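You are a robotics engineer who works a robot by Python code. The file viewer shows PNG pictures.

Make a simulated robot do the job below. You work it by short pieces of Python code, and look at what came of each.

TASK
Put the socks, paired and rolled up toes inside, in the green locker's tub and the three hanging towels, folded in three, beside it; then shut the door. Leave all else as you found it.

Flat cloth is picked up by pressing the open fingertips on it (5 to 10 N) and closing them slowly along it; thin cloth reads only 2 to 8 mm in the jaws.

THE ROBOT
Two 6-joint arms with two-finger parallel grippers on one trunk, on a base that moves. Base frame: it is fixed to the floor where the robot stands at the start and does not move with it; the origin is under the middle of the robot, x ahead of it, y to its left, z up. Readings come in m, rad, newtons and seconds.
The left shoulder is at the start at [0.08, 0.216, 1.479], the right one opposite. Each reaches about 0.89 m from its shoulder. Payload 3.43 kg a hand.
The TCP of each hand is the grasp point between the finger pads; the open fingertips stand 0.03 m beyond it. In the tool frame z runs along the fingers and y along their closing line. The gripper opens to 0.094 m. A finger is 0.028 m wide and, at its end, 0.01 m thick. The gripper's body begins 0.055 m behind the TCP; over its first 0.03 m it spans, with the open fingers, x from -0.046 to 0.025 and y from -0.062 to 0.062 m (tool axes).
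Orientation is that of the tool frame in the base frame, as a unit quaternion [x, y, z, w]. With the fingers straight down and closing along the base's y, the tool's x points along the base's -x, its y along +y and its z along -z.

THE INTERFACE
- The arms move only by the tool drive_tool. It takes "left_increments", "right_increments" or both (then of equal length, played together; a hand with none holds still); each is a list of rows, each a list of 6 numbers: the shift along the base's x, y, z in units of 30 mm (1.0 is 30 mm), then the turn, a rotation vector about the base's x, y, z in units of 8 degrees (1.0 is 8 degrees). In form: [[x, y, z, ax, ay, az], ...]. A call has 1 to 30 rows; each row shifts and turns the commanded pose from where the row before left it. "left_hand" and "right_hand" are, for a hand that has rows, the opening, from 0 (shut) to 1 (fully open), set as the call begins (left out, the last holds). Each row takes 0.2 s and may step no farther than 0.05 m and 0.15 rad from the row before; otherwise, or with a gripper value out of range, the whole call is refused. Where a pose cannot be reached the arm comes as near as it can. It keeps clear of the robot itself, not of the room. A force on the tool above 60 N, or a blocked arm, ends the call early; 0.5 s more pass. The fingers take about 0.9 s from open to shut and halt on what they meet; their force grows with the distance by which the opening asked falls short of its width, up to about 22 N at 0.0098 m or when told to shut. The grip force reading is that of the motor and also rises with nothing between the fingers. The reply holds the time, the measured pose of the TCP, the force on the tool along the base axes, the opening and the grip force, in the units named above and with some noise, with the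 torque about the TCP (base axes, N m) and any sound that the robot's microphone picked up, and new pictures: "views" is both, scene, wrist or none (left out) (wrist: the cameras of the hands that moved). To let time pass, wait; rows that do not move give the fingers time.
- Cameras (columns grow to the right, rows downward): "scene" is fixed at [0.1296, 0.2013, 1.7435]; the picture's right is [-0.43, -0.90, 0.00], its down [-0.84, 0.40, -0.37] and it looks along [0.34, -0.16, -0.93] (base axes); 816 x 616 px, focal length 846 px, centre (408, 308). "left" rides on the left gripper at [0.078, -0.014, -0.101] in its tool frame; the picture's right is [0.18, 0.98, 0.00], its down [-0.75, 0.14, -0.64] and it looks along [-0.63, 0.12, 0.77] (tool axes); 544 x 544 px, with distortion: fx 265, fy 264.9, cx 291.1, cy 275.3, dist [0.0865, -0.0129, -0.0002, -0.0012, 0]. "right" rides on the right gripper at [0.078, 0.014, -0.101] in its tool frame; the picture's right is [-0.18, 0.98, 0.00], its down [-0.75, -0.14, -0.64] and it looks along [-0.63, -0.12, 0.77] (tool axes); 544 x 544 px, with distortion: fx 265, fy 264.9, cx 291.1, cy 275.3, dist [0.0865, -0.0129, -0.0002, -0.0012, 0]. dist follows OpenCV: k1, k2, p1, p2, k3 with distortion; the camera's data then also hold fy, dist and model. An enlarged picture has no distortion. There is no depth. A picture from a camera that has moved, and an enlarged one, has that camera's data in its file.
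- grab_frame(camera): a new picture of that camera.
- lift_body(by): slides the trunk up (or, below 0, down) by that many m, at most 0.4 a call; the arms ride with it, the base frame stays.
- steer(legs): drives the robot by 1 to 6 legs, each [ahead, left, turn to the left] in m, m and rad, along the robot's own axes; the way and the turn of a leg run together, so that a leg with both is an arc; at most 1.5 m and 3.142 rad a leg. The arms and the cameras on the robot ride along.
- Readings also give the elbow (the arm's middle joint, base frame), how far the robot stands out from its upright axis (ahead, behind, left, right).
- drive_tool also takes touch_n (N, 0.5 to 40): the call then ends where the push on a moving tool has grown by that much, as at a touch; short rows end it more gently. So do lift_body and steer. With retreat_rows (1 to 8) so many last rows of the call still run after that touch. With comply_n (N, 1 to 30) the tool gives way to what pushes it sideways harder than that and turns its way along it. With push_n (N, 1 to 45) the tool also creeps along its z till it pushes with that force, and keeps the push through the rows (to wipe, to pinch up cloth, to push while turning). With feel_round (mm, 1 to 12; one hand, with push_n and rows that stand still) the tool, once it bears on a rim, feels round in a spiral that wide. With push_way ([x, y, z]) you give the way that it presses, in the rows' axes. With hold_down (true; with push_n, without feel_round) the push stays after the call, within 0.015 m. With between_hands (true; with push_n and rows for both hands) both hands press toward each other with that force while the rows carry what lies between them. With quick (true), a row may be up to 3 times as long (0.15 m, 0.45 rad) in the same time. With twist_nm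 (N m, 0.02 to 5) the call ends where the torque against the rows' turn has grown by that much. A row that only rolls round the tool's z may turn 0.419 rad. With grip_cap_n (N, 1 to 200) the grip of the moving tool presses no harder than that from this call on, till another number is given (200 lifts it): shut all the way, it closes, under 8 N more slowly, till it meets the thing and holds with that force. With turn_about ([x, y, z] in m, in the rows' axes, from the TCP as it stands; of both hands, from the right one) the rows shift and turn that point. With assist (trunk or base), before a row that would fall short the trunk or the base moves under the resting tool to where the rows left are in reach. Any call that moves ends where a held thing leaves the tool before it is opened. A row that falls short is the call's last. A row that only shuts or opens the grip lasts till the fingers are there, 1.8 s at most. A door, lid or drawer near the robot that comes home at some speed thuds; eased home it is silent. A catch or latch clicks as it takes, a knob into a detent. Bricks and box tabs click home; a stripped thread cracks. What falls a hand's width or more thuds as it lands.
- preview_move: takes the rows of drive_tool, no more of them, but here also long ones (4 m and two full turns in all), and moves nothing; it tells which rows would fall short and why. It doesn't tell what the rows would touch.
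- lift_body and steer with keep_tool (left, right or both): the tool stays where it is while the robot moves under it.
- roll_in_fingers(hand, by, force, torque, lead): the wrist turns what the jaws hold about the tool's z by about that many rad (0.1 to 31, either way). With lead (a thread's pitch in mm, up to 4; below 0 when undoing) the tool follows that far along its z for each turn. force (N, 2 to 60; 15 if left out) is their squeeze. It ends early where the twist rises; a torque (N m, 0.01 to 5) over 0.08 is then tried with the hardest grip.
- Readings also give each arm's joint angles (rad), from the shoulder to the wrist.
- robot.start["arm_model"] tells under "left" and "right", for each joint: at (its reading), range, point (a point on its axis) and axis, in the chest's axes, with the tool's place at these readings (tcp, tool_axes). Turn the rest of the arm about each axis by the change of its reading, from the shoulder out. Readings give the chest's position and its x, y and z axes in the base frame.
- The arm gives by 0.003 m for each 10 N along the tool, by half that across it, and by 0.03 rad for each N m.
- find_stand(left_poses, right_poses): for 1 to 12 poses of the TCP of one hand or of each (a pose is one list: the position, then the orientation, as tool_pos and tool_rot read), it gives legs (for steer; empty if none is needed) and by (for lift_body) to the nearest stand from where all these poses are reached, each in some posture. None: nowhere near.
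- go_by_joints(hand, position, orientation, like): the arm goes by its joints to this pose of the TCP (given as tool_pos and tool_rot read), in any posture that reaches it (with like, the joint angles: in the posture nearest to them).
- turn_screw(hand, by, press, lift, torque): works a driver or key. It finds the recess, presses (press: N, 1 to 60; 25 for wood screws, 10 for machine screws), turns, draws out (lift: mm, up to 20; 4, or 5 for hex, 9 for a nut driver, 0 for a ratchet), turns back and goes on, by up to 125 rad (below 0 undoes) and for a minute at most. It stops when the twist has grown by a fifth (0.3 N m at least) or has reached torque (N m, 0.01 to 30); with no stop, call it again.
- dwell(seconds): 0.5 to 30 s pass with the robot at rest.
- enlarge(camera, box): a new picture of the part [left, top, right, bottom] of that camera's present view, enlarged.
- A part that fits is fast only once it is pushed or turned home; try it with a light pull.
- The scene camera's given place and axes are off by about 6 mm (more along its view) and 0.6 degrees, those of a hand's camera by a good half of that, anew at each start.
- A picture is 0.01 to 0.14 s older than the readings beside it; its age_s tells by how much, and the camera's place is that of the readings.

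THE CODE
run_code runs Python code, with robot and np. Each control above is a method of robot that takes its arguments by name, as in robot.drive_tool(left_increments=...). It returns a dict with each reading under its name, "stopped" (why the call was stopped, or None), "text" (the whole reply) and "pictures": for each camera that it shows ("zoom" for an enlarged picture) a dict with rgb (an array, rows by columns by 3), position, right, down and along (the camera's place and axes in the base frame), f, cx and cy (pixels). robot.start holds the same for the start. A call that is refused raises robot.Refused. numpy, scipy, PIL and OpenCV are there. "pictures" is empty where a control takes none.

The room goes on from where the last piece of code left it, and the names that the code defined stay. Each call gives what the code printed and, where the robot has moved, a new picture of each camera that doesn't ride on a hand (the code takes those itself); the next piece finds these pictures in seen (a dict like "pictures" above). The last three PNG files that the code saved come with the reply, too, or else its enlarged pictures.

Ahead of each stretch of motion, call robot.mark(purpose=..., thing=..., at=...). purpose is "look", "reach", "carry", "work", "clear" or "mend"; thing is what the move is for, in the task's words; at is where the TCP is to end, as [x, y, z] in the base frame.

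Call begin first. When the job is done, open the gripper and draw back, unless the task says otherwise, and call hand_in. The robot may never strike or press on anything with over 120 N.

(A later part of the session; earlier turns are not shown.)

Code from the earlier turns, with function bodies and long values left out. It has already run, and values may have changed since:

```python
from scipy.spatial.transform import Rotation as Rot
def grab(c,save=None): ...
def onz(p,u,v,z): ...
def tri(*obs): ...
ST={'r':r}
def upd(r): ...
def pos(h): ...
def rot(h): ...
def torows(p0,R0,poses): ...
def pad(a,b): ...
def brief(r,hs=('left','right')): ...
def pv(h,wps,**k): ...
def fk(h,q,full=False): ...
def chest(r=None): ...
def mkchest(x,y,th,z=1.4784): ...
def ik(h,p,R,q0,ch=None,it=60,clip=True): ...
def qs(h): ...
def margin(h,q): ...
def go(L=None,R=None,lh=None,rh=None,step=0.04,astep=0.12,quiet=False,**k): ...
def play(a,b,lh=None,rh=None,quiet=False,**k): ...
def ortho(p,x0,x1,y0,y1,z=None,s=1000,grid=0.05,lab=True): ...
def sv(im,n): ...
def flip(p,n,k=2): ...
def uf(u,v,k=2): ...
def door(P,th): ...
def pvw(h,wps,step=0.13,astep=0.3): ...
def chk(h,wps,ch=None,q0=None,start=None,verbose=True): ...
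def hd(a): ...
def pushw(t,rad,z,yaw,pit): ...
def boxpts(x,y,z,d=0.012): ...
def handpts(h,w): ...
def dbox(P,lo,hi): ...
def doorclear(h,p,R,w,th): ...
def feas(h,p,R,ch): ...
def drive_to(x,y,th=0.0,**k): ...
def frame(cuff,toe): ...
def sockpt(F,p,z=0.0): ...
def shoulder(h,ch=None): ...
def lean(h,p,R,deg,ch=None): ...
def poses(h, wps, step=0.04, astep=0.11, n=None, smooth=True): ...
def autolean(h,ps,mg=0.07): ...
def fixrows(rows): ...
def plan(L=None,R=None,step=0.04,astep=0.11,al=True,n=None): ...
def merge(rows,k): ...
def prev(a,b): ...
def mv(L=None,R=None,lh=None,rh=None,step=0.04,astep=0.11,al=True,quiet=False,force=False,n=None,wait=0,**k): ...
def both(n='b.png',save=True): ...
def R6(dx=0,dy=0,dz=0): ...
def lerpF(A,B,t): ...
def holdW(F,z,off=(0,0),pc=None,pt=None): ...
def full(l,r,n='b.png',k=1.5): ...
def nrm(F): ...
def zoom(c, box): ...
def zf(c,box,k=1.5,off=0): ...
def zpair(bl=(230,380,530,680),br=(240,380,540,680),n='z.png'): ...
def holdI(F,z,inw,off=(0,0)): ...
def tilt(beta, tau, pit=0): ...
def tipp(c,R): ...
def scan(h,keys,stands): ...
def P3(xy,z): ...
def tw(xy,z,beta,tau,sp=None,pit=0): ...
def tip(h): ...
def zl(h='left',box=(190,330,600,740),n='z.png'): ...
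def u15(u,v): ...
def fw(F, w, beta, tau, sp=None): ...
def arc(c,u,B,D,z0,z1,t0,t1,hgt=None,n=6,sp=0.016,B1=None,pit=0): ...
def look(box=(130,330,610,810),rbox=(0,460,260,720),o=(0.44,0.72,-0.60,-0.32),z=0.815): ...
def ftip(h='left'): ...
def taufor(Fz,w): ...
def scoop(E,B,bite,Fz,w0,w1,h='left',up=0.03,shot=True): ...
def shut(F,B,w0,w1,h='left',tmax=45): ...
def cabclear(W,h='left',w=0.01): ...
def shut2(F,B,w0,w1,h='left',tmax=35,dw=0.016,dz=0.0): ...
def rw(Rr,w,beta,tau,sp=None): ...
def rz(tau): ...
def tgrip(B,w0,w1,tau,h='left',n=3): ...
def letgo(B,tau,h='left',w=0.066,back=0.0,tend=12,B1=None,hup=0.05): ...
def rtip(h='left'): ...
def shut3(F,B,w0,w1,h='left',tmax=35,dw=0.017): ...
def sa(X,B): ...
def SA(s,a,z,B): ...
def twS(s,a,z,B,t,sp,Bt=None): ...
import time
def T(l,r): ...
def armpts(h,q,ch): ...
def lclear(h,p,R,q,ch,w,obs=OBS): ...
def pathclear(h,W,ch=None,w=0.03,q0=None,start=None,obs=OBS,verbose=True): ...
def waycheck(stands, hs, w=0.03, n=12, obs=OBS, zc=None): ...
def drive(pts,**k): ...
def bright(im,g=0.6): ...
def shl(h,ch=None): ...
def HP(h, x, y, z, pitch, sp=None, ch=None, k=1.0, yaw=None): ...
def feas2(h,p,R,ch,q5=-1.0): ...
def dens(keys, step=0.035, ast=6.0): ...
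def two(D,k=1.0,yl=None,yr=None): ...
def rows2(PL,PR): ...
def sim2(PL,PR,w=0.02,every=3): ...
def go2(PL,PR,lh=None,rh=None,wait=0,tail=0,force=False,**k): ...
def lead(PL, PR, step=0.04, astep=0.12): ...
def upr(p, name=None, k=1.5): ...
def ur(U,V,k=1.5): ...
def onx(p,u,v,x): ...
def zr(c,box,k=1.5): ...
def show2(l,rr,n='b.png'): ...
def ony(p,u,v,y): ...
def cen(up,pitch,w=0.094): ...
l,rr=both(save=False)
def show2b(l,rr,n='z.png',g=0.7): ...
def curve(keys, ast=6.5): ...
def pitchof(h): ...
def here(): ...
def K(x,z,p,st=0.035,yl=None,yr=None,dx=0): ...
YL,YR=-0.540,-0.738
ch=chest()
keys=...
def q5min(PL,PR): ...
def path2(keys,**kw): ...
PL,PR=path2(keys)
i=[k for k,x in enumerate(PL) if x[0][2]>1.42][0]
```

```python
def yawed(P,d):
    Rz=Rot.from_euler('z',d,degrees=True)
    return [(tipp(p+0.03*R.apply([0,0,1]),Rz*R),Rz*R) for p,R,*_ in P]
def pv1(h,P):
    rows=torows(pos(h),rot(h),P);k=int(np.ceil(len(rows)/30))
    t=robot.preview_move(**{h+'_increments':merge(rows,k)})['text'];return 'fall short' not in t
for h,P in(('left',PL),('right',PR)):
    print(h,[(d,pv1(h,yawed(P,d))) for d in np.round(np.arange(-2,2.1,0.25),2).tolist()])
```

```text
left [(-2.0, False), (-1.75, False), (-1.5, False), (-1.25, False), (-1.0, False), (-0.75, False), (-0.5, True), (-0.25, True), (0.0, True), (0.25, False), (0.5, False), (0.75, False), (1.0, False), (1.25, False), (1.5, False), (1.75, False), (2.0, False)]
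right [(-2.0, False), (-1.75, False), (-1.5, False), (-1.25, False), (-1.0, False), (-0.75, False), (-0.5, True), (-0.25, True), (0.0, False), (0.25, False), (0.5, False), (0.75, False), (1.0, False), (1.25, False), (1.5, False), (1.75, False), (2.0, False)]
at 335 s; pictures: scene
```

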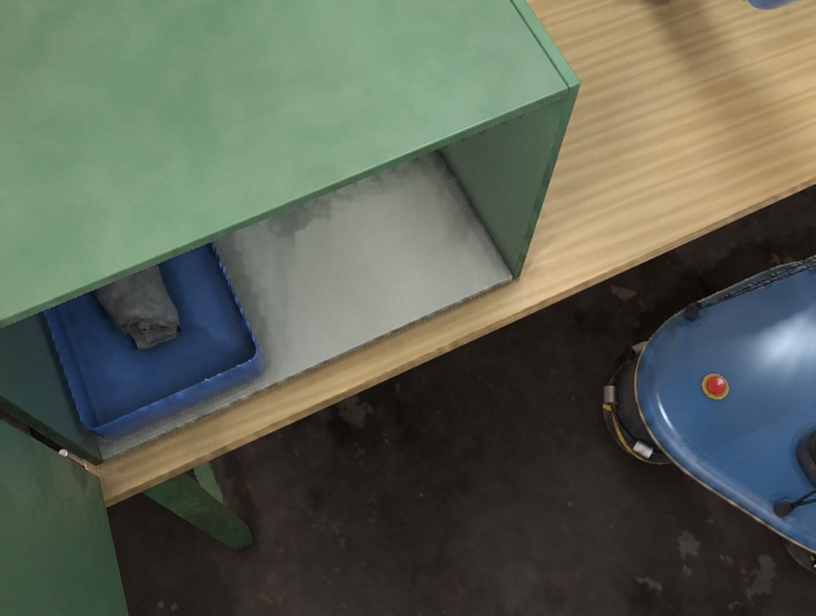

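```python
def thru(h,P):
    ds=np.round(np.arange(-1.5,1.51,0.15),2);ok=np.array([pv1(h,yawed(P,d)) for d in ds])
    if ok.all(): return P
    assert ok.any(),'no way for '+h
    runs=np.split(np.where(ok)[0],np.where(np.diff(np.where(ok)[0])>1)[0]+1);best=max(runs,key=len);d=float(ds[best].mean())
    print(h,'yaw window',ds[best[0]],ds[best[-1]]);return yawed(P,d)
PL,PR=thru('left',PL),thru('right',PR)
i=[k for k,x in enumerate(PL) if x[0][2]>1.42][0]
r=go2(PL[:i],PR[:i]);REST=(PL[i:],PR[i:])
l,rr=both(save=False);show2(l,rr)
```

```text
left yaw window -0.45 0.15
right yaw window -0.6 -0.15
t 338.2 stopped: None base [0.2066, -0.6508, -0.012] trunk [-0.69, 0.15]
  left [0.7739, -0.5339, 1.4009] [0.557, 0.455, 0.441, 0.538] F [0.6, -1.2, -4.3] w 0.0138 g 21.4 q [-0.192, 0.648, 0.0, 2.471, -0.002, -1.58, -1.573] elb [0.529, -0.485, 1.091]
  right [0.774, -0.7453, 1.4025] [0.445, 0.567, 0.545, 0.429] F [2.8, 1.2, -0.3] w 0.0063 g 21.9 q [-0.251, 0.66, 0.0, 2.442, -0.003, -1.569, 1.569] elb [0.526, -0.806, 1.095]
   ["left joints allow a turn about the tool's z of: [1.396, -4.538]", "right joints allow a turn about the tool's z of: [1.396, -4.538]"]
at 338 s; pictures: scene, b.png
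```

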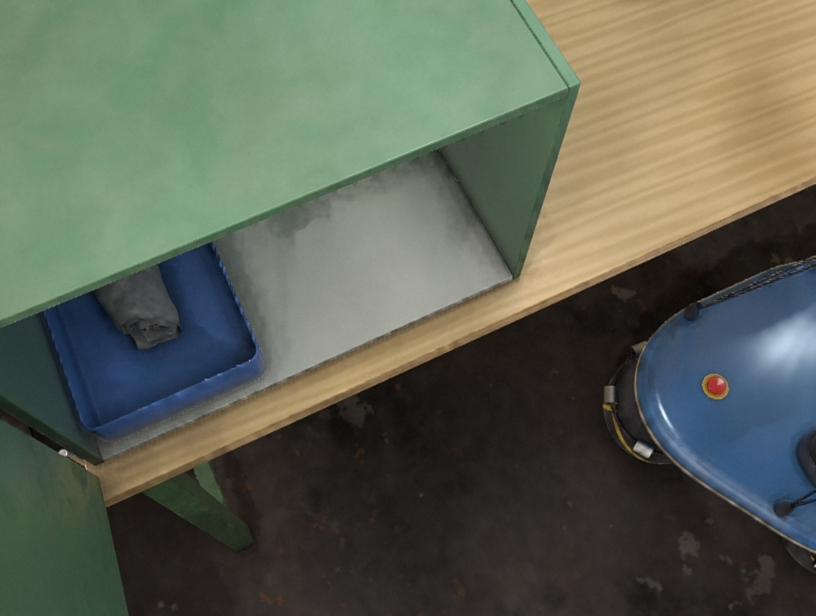

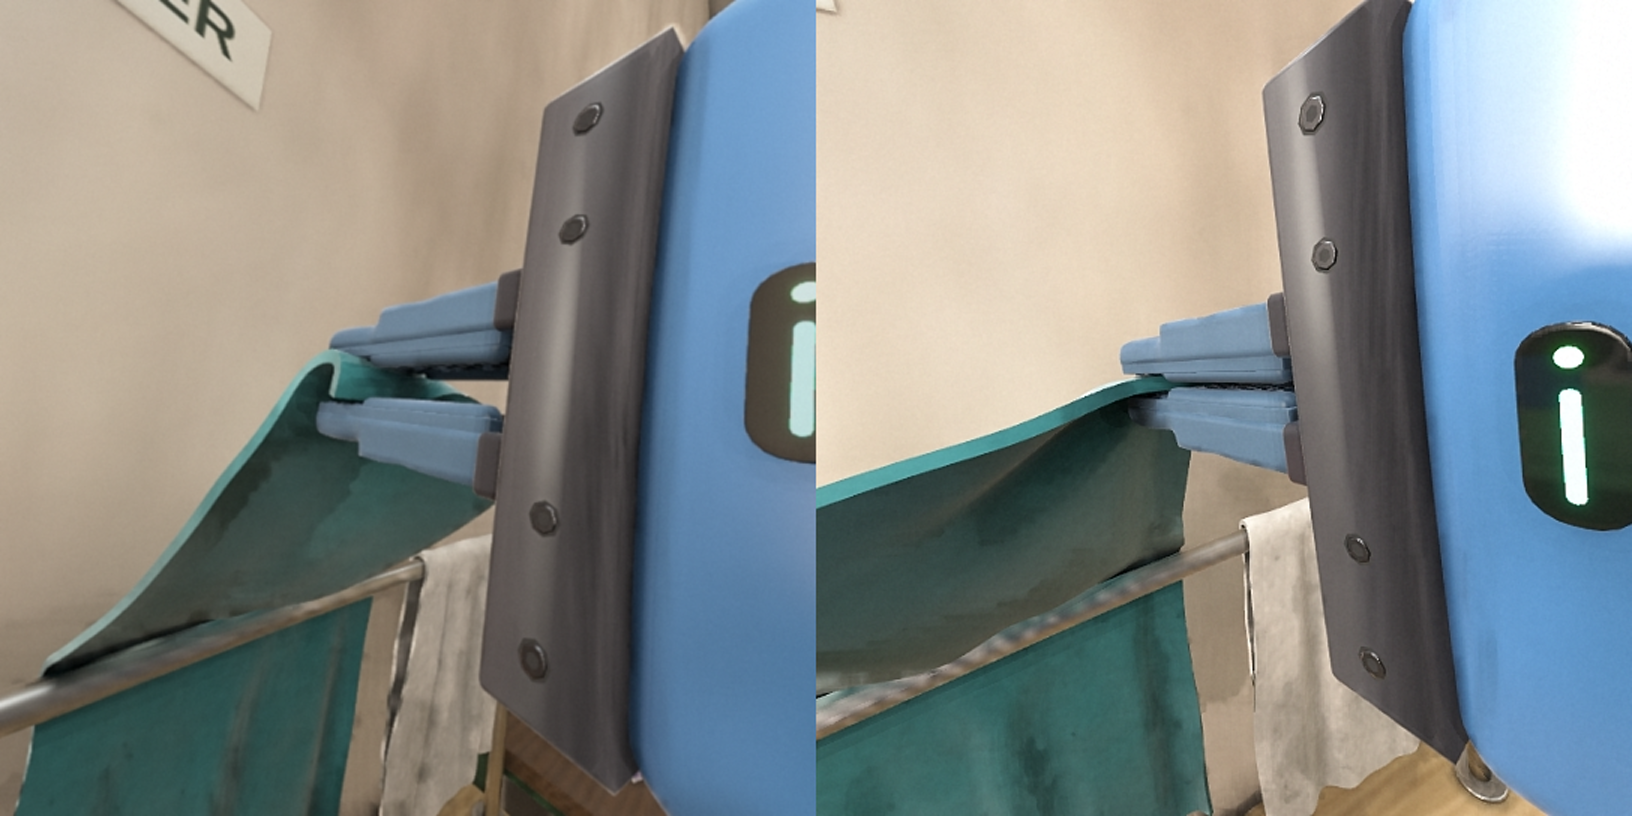

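```python
r=go2(*REST)
l,rr=both(save=False);show2(l,rr)
```

```text
t 341.5 stopped: None base [0.204, -0.6503, -0.009] trunk [-0.69, 0.15]
  left [0.716, -0.5341, 1.7127] [0.471, 0.376, 0.497, 0.624] F [1.8, -1.0, -4.4] w 0.0138 g 21.7 q [-0.218, 1.473, 0.0, 2.166, 0.0, -1.794, -1.569] elb [0.641, -0.517, 1.36]
  right [0.7162, -0.746, 1.7125] [0.362, 0.478, 0.636, 0.485] F [1.9, 2.8, 0.0] w 0.0063 g 21.6 q [-0.278, 1.459, 0.0, 2.15, 0.002, -1.754, 1.569] elb [0.633, -0.769, 1.355]
   ["left joints allow a turn about the tool's z of: [1.396, -4.538]", "right joints allow a turn about the tool's z of: [1.396, -4.538]"]
at 341 s; pictures: scene, b.png
```

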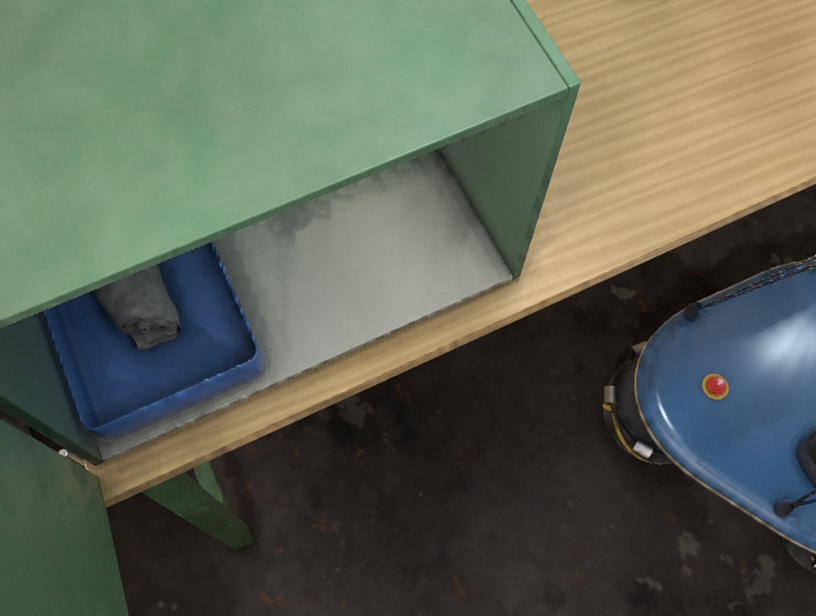

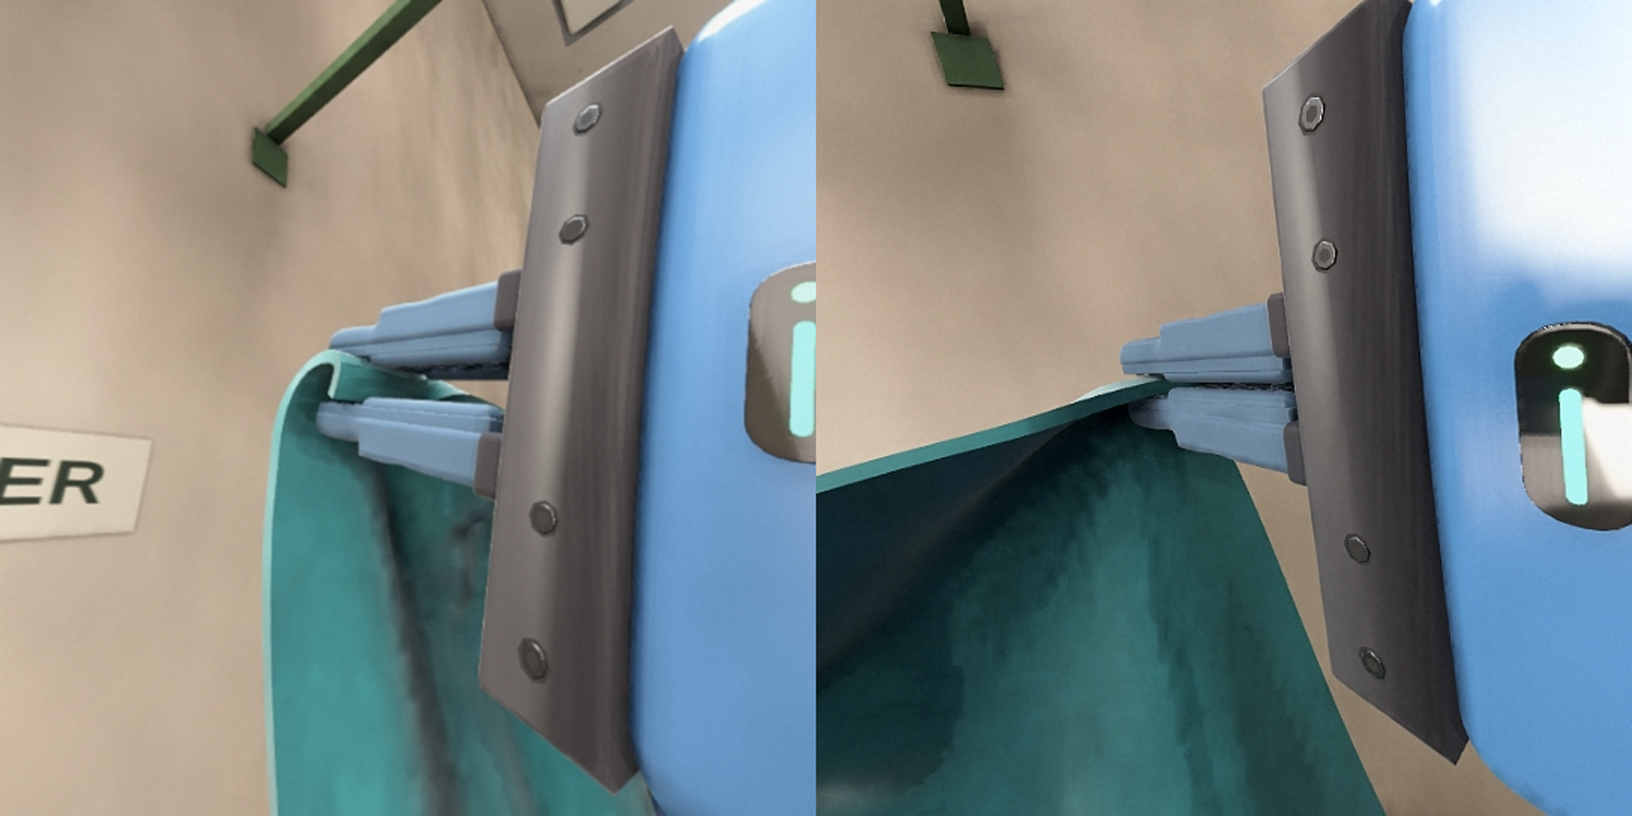

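```python
print('plate',tri((l,*ur(270,155)),(rr,*ur(152,60))))
for uv in [(275,420),(265,560),(266,700),(270,812)]: print(ony(l,*ur(*uv),-0.517))
for uv in [(420,460),(490,630),(568,812)]: print(ony(rr,*ur(*uv),-0.762))
print(ST['r']['text'])
```

```text
plate (array([ 1.1002, -0.7205,  2.2206]), [0.0008, 0.0008])
[ 0.7537 -0.517   1.7021]
[ 0.7526 -0.517   1.6608]
[ 0.7465 -0.517   1.63  ]
[ 0.7415 -0.517   1.6114]
[ 0.7684 -0.762   1.6792]
[ 0.7531 -0.762   1.6121]
[ 0.7387 -0.762   1.5623]
clock: 341.5
left_tool_pos: [0.716, -0.5341, 1.7127]
left_tool_rot: [0.471, 0.376, 0.497, 0.624]
left_ft_force: [1.8, -1.0, -4.4]
left_ft_torque: [-0.23, -0.21, -0.44]
left_gripper_width: 0.0138
left_grip_force: 21.7
left_joint angles: [-0.218, 1.473, 0.0, 2.166, 0.0, -1.794, -1.569]
left_elbow: [0.641, -0.517, 1.36]
right_tool_pos: [0.7162, -0.746, 1.7125]
right_tool_rot: [0.362, 0.478, 0.636, 0.485]
right_ft_force: [1.9, 2.8, 0.0]
right_ft_torque: [0.34, 0.32, 0.02]
right_gripper_width: 0.0063
right_grip_force: 21.6
right_joint angles: [-0.278, 1.459, 0.0, 2.15, 0.002, -1.754, 1.569]
right_elbow: [0.633, -0.769, 1.355]
left joints allow a turn about the tool's z of: [1.396, -4.538]
right joints allow a turn about the tool's z of: [1.396, -4.538]
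trunk travel left (down, up): [-0.69, 0.15]
robot x, y, heading: [0.204, -0.6503, -0.009]
stands out: [0.55, 0.37, 0.37, 0.35]
chest position: [0.2034, -0.6504, 1.3583]
chest axes: [[1.0, -0.008, 0.0004], [0.008, 1.0, 0.0001], [-0.0004, -0.0001, 1.0]]
at 341 s; pictures: none, as the robot has not moved
```

```python
keys=[here(),K(0.80,1.55,93,0.04),K(0.86,1.41,82,0.035),K(0.878,1.365,80,0.02)]
PL,PR=path2(keys);sim2(PL,PR,every=5)
robot.mark(purpose='carry',thing='teal towel',at=[float(x) for x in PL[-1][0]])
r=go2(PL,PR)
l,rr=both(save=False);show2(l,rr)
```

```text
q5min 1.494 n 12
0  [ 0.755 -0.54   1.683] e0.000 m0.20 j5 dq0.09 c0.328 [-0.   -1.81] [ 0.755 -0.738  1.683] e0.000 m0.23 j5 dq0.08 c0.611 [ 0.   -1.78] hh 0.090 zmin 1.570
5  [ 0.816 -0.54   1.51 ] e0.000 m0.25 j3 dq0.07 c0.303 [-0.   -1.75] [ 0.816 -0.738  1.51 ] e0.000 m0.27 j3 dq0.07 c0.614 [ 0.   -1.72] hh 0.085 zmin 1.448
10  [ 0.872 -0.54   1.38 ] e0.000 m0.34 j3 dq0.04 c0.288 [-0.   -1.55] [ 0.872 -0.738  1.38 ] e0.000 m0.37 j3 dq0.04 c0.587 [ 0.   -1.53] hh 0.077 zmin 1.333
11  [ 0.878 -0.54   1.365] e0.000 m0.36 j3 dq0.04 c0.287 [-0.   -1.51] [ 0.878 -0.738  1.365] e0.000 m0.38 j3 dq0.04 c0.582 [ 0.   -1.49] hh 0.076 zmin 1.319
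t 345.0 stopped: None base [0.2041, -0.6503, -0.009] trunk [-0.69, 0.15]
  left [0.8496, -0.5351, 1.3704] [0.588, 0.491, 0.412, 0.493] F [2.3, -1.5, -3.6] w 0.0138 g 21.5 q [-0.166, 0.702, 0.0, 2.211, 0.007, -1.515, -1.573] elb [0.544, -0.48, 1.105]
  right [0.8492, -0.7439, 1.3699] [0.483, 0.594, 0.5, 0.404] F [1.9, 3.3, -1.2] w 0.0063 g 21.7 q [-0.223, 0.707, 0.0, 2.185, -0.009, -1.496, 1.578] elb [0.54, -0.81, 1.107]
   ["left joints allow a turn about the tool's z of: [1.396, -4.538]", "right joints allow a turn about the tool's z of: [1.396, -4.538]"]
at 345 s; pictures: scene, b.png
```

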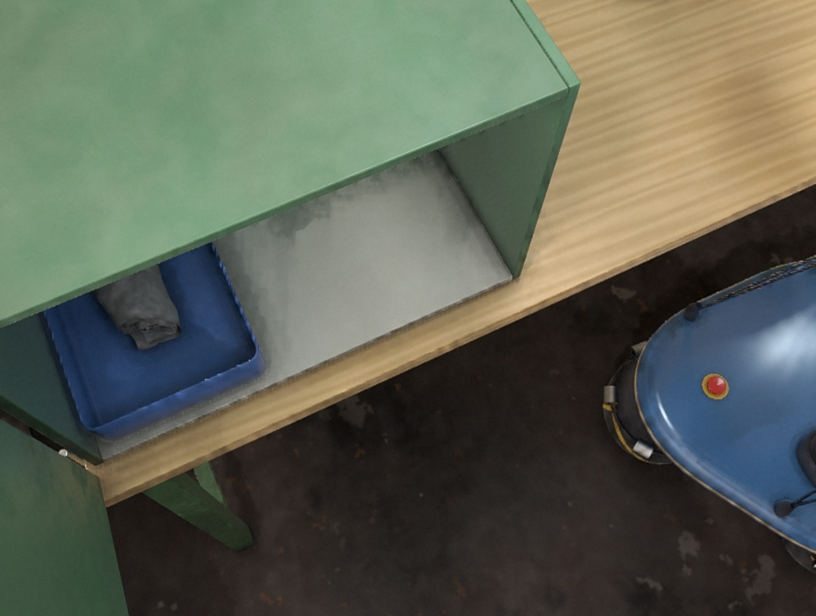

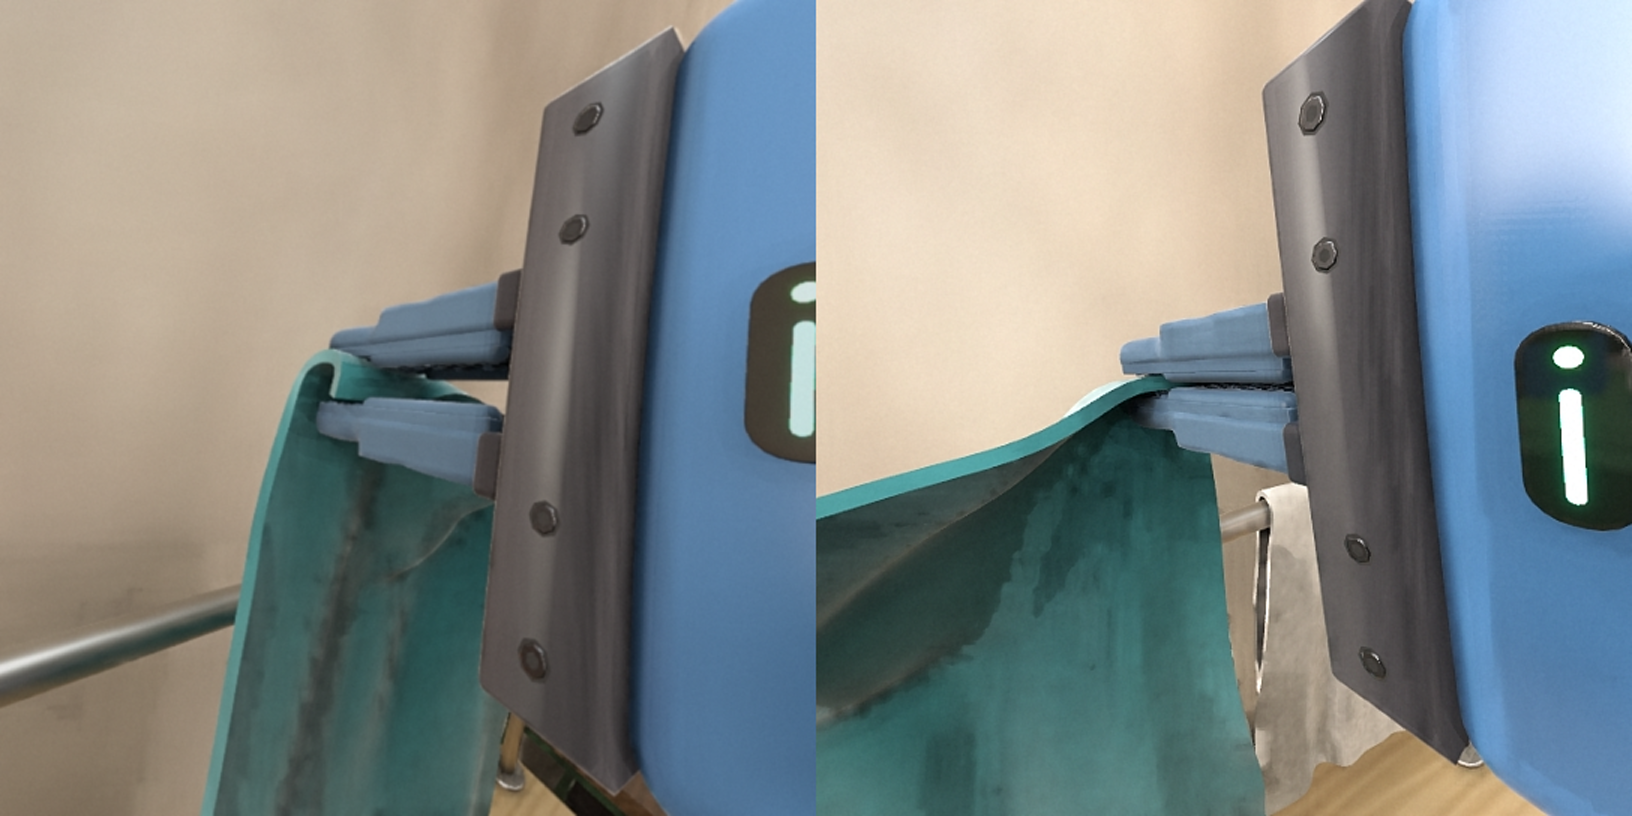

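```python
def edge(p,V=800):
    im=upr(p).astype(int);row=im[int(V/1.5)];m=(row[:,1]-row[:,0]>25);i=np.where(m)[0]
    return ony(p,*ur(i[0]*1.5,V),-0.517)
for i in range(5):
    p=grab('left');print(edge(p));time.sleep(0.25)
keys=[here(),K(0.866,1.325,82,0.02),K(0.78,1.235,92,0.025),K(0.675,1.12,98,0.025),K(0.585,1.035,88,0.025),K(0.535,0.985,70,0.02)]
PL,PR=path2(keys);sim2(PL,PR,every=2);print(prev(*rows2(PL,PR)))
```

```text
[ 0.8655 -0.517   1.2359]
[ 0.8655 -0.517   1.2359]
[ 0.8655 -0.517   1.2359]
[ 0.8655 -0.517   1.2359]
[ 0.8655 -0.517   1.2359]
q5min 0.031 n 23
0  [ 0.874 -0.54   1.347] e0.000 m0.33 j3 dq0.07 c0.285 [-0.   -1.46] [ 0.874 -0.738  1.347] e0.000 m0.36 j3 dq0.06 c0.575 [ 0.   -1.44] hh 0.077 zmin 1.299
2  [ 0.858 -0.54   1.311] e0.000 m0.27 j3 dq0.08 c0.284 [-0.   -1.33] [ 0.858 -0.738  1.311] e0.000 m0.30 j3 dq0.08 c0.565 [ 0.   -1.32] hh 0.079 zmin 1.260
4  [ 0.826 -0.54   1.277] e0.000 m0.18 j3 dq0.10 c0.285 [-0.   -1.15] [ 0.826 -0.738  1.277] e0.000 m0.21 j3 dq0.10 c0.558 [ 0.   -1.14] hh 0.083 zmin 1.219
6  [ 0.788 -0.54   1.243] e0.000 m0.11 j3 dq0.11 c0.288 [-0.   -0.93] [ 0.788 -0.738  1.243] e0.000 m0.14 j3 dq0.11 c0.554 [ 0.   -0.93] hh 0.088 zmin 1.178
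8  [ 0.756 -0.54   1.208] e0.000 m0.10 j3 dq0.11 c0.286 [-0.   -0.72] [ 0.756 -0.738  1.208] e0.000 m0.12 j3 dq0.11 c0.554 [ 0.   -0.71] hh 0.092 zmin 1.136
10  [ 0.724 -0.54   1.173] e0.000 m0.11 j3 dq0.12 c0.283 [-0.   -0.48] [ 0.724 -0.738  1.173] e0.000 m0.14 j3 dq0.11 c0.556 [ 0.   -0.49] hh 0.096 zmin 1.093
12  [ 0.692 -0.54   1.138] e0.000 m0.15 j3 dq0.10 c0.281 [-0.   -0.27] [ 0.692 -0.738  1.138] e0.000 m0.17 j3 dq0.10 c0.559 [ 0.   -0.28] hh 0.101 zmin 1.050
14  [ 0.659 -0.54   1.104] e0.000 m0.19 j3 dq0.07 c0.278 [ 0.   -0.11] [ 0.659 -0.738  1.104] e0.000 m0.20 j3 dq0.07 c0.563 [ 0.   -0.13] hh 0.108 zmin 1.018
16  [ 0.623 -0.54   1.07 ] e0.000 m0.19 j3 dq0.06 c0.274 [ 0.01 -0.04] [ 0.623 -0.738  1.07 ] e0.000 m0.21 j3 dq0.06 c0.568 [ 0.01 -0.06] hh 0.117 zmin 0.998
18  [ 0.589 -0.54   1.039] e0.000 m0.19 j3 dq0.05 c0.270 [ 0.01 -0.03] [ 0.589 -0.738  1.039] e0.000 m0.20 j3 dq0.05 c0.574 [ 0.02 -0.06] hh 0.127 zmin 0.979
20  [ 0.56  -0.54   1.011] e0.000 m0.16 j3 dq0.06 c0.266 [ 0.01 -0.11] [ 0.56  -0.738  1.011] e0.000 m0.17 j3 dq0.06 c0.578 [ 0.02 -0.14] hh 0.132 zmin 0.962
22  [ 0.535 -0.54   0.985] e0.000 m0.10 j3 dq0.12 c0.264 [ 0.01 -0.32] [ 0.535 -0.738  0.985] e0.000 m0.10 j3 dq0.12 c0.579 [ 0.01 -0.36] hh 0.131 zmin 0.956
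True
at 346 s; pictures: scene
```

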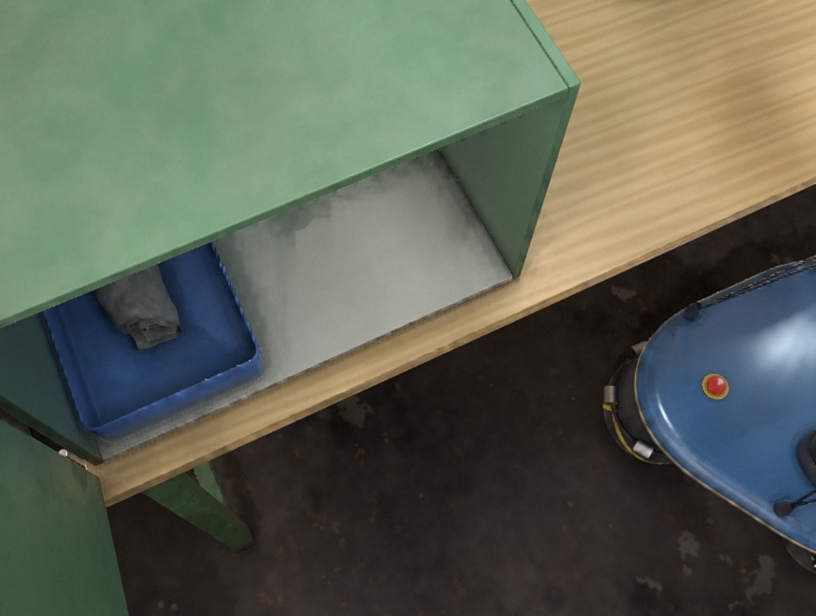

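```python
keys=[here(),K(0.866,1.325,82,0.02),K(0.78,1.235,91,0.025),K(0.675,1.12,94,0.025),K(0.585,1.035,82,0.025),K(0.535,0.985,66,0.02)]
PL,PR=path2(keys);sim2(PL,PR,every=4)
robot.mark(purpose='work',thing='teal towel',at=[float(x) for x in PL[-1][0]])
r=go2(PL,PR)
l,rr=both(save=False);show2(l,rr)
sv(ortho(l,0.46,0.96,-0.85,-0.40,z=0.803,s=1600,grid=0.02),'o1.png')
```

```text
q5min 0.195 n 22
0  [ 0.874 -0.54   1.346] e0.000 m0.33 j3 dq0.07 c0.285 [-0.   -1.46] [ 0.874 -0.738  1.346] e0.000 m0.36 j3 dq0.07 c0.575 [ 0.   -1.44] hh 0.077 zmin 1.298
4  [ 0.821 -0.54   1.273] e0.000 m0.17 j3 dq0.11 c0.285 [-0.   -1.13] [ 0.821 -0.738  1.273] e0.000 m0.20 j3 dq0.11 c0.557 [ 0.   -1.12] hh 0.084 zmin 1.215
8  [ 0.749 -0.54   1.201] e0.000 m0.08 j3 dq0.10 c0.285 [-0.   -0.74] [ 0.749 -0.738  1.201] e0.000 m0.11 j3 dq0.09 c0.554 [ 0.   -0.74] hh 0.093 zmin 1.133
12  [ 0.683 -0.54   1.128] e0.000 m0.12 j3 dq0.10 c0.280 [-0.   -0.34] [ 0.683 -0.738  1.128] e0.000 m0.14 j3 dq0.09 c0.560 [ 0.   -0.36] hh 0.104 zmin 1.055
16  [ 0.609 -0.54   1.058] e0.000 m0.12 j3 dq0.06 c0.272 [ 0.  -0.2] [ 0.609 -0.738  1.058] e0.000 m0.14 j3 dq0.06 c0.569 [ 0.   -0.22] hh 0.120 zmin 1.001
20  [ 0.548 -0.54   0.998] e0.000 m0.07 j3 dq0.08 c0.265 [ 0.   -0.36] [ 0.548 -0.738  0.998] e0.000 m0.08 j3 dq0.08 c0.576 [ 0.   -0.39] hh 0.127 zmin 0.967
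21  [ 0.535 -0.54   0.985] e0.000 m0.05 j3 dq0.10 c0.265 [ 0.   -0.45] [ 0.535 -0.738  0.985] e0.000 m0.06 j3 dq0.10 c0.576 [ 0.   -0.49] hh 0.126 zmin 0.963
t 352.1 stopped: None base [0.2041, -0.6503, -0.009] trunk [-0.69, 0.15]
  left [0.5102, -0.5294, 0.9969] [0.696, 0.467, 0.302, 0.453] F [0.1, -1.4, -3.6] w 0.0136 g 20.9 q [-0.403, -0.908, 0.0, 2.513, -0.037, -0.454, -1.527] elb [0.045, -0.33, 1.106]
  right [0.5109, -0.7502, 0.9967] [0.439, 0.714, 0.465, 0.287] F [0.6, 2.8, 1.2] w 0.0063 g 21.5 q [-0.49, -0.86, 0.0, 2.501, -0.03, -0.487, 1.602] elb [0.06, -0.983, 1.094]
   ["left joints allow a turn about the tool's z of: [1.396, -4.538]", "right joints allow a turn about the tool's z of: [1.396, -4.538]"]
at 352 s; pictures: scene, b.png, o1.png
```

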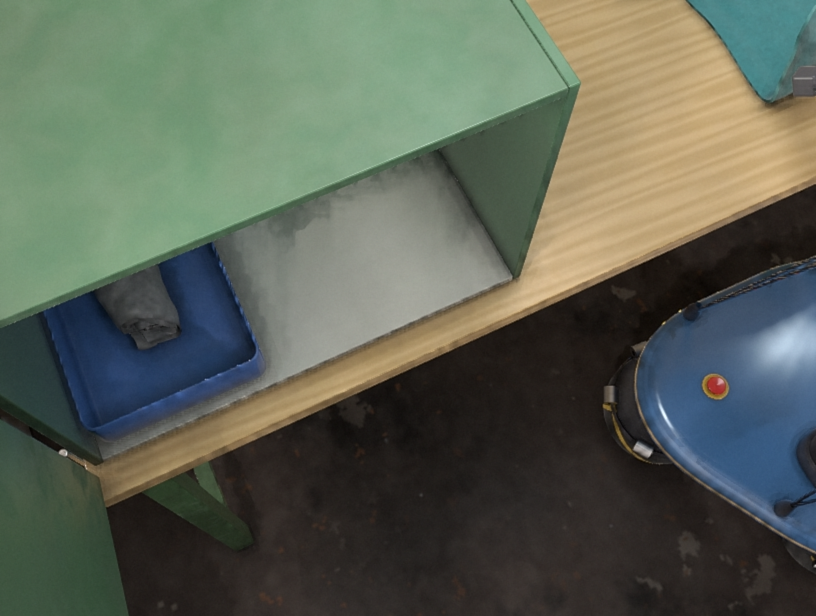

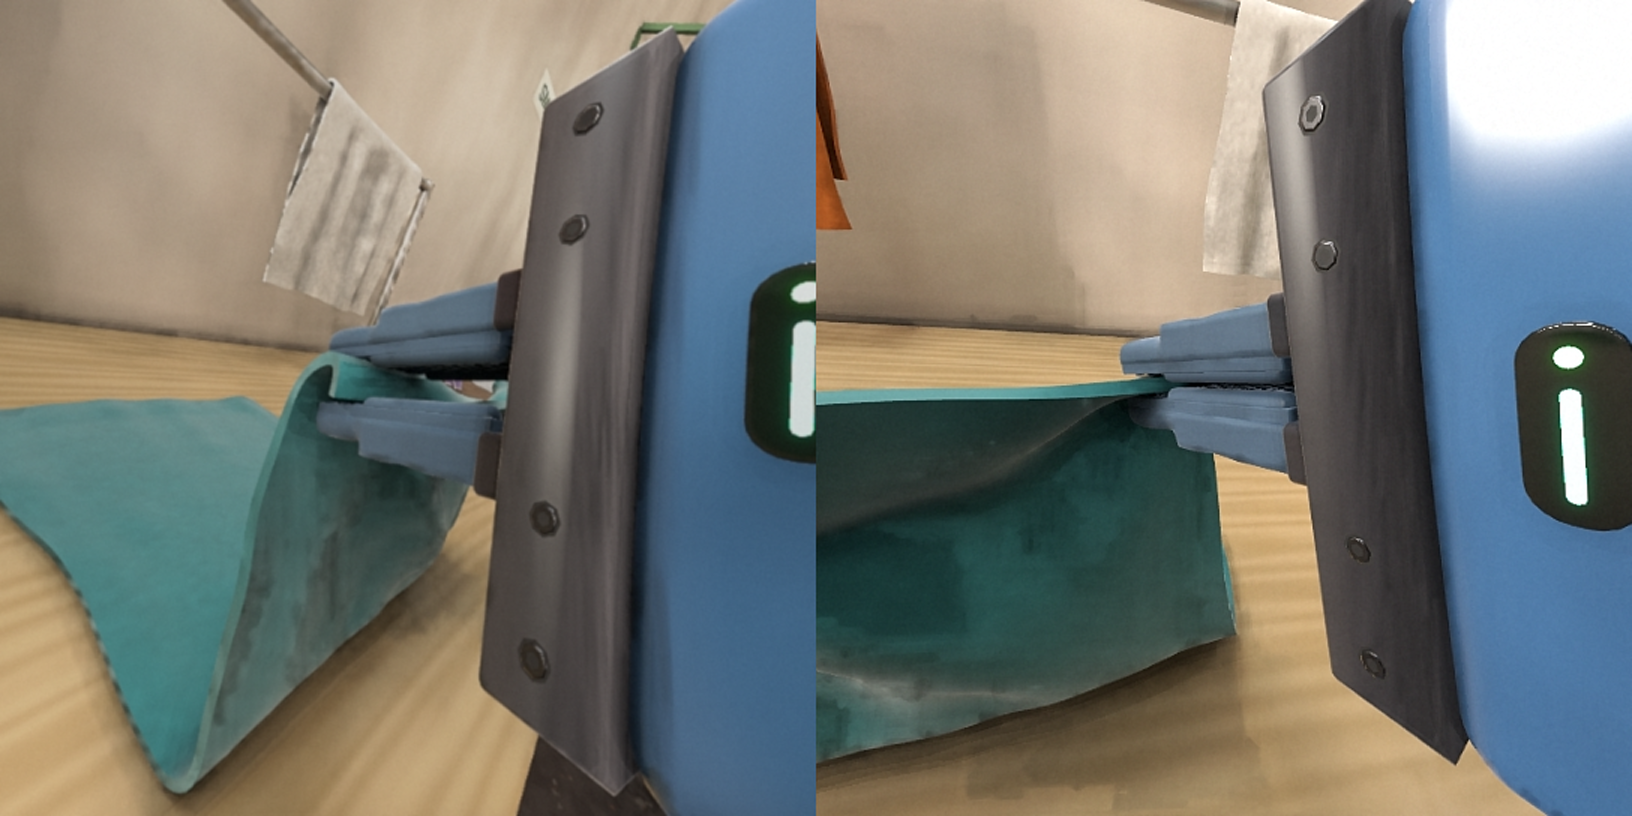

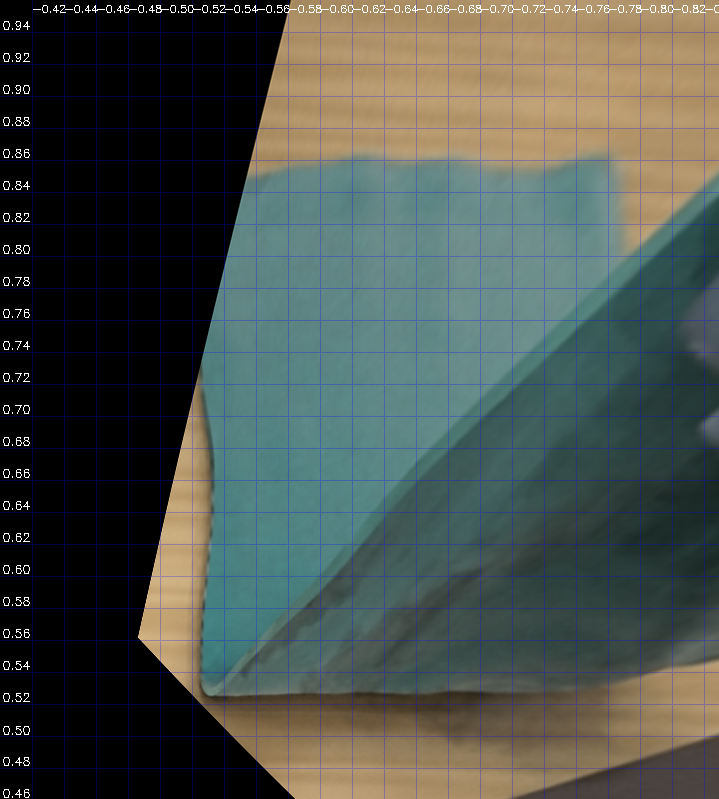

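```python
sc=grab('scene')
for uv in [(768,102),(735,62),(690,3)]: print(onz(sc,*uv,0.803))
keys=[here(),K(0.518,0.962,67,0.015),K(0.545,0.925,52,0.02),K(0.59,0.882,30,0.02),K(0.622,0.85,12,0.02)]
PL,PR=path2(keys);sim2(PL,PR,every=2)
robot.mark(purpose='work',thing='teal towel',at=[0.65,-0.54,0.842])
r=go2(PL,PR)
l,rr=both(save=False);show2(l,rr)
def ort2(l,rr,box=(0.46,0.92,-0.82,-0.46),z=0.804,s=2000,n='o1.png'): sv(np.hstack([ortho(l,*box,z=z,s=s,grid=0.02),ortho(rr,*box,z=z,s=s,grid=0.02)]),n)
ort2(l,rr)
```

```text
[ 0.5314 -0.5194  0.803 ]
[ 0.6047 -0.5162  0.803 ]
[ 0.7166 -0.5157  0.803 ]
q5min 0.313 n 11
0  [ 0.522 -0.54   0.974] e0.000 m0.09 j3 dq0.09 c0.264 [-0.01 -0.36] [ 0.522 -0.738  0.974] e0.000 m0.10 j3 dq0.09 c0.581 [-0.  -0.4] hh 0.132 zmin 0.951
2  [ 0.525 -0.54   0.948] e0.000 m0.14 j3 dq0.10 c0.265 [-0.   -0.41] [ 0.525 -0.738  0.948] e0.000 m0.14 j3 dq0.10 c0.577 [ 0.   -0.45] hh 0.126 zmin 0.930
4  [ 0.551 -0.54   0.918] e0.000 m0.12 j3 dq0.21 c0.272 [-0.   -0.87] [ 0.551 -0.738  0.918] e0.000 m0.14 j3 dq0.20 c0.558 [ 0.  -0.9] hh 0.099 zmin 0.903
6  [ 0.577 -0.54   0.894] e0.000 m0.18 j3 dq0.18 c0.282 [-0.   -1.23] [ 0.577 -0.738  0.894] e0.000 m0.21 j3 dq0.17 c0.544 [ 0.   -1.25] hh 0.076 zmin 0.882
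8  [ 0.601 -0.54   0.871] e0.000 m0.31 j3 dq0.14 c0.293 [-0.   -1.53] [ 0.601 -0.738  0.871] e0.000 m0.34 j3 dq0.13 c0.532 [ 0.   -1.54] hh 0.055 zmin 0.863
10  [ 0.622 -0.54   0.85 ] e0.000 m0.26 j5 dq0.10 c0.300 [ 0.   -1.75] [ 0.622 -0.738  0.85 ] e0.000 m0.26 j5 dq0.10 c0.522 [-0.   -1.75] hh 0.036 zmin 0.846
t 355.8 stopped: None base [0.2042, -0.6503, -0.009] trunk [-0.69, 0.15]
  left [0.6163, -0.5379, 0.8787] [0.803, 0.587, 0.061, 0.084] F [-1.6, -0.8, -3.8] w 0.0128 g 19.6 q [-0.291, -0.115, 0.0, 2.073, 0.003, -1.749, -1.578] elb [0.281, -0.434, 0.994]
  right [0.6174, -0.7409, 0.8796] [0.564, 0.819, 0.084, 0.057] F [-1.7, 3.1, -1.1] w 0.0063 g 21.9 q [-0.365, -0.08, 0.0, 2.042, 0.003, -1.756, 1.566] elb [0.29, -0.864, 0.994]
   ["left joints allow a turn about the tool's z of: [1.396, -4.538]", "right joints allow a turn about the tool's z of: [1.396, -4.538]"]
at 356 s; pictures: scene, b.png, o1.png
```

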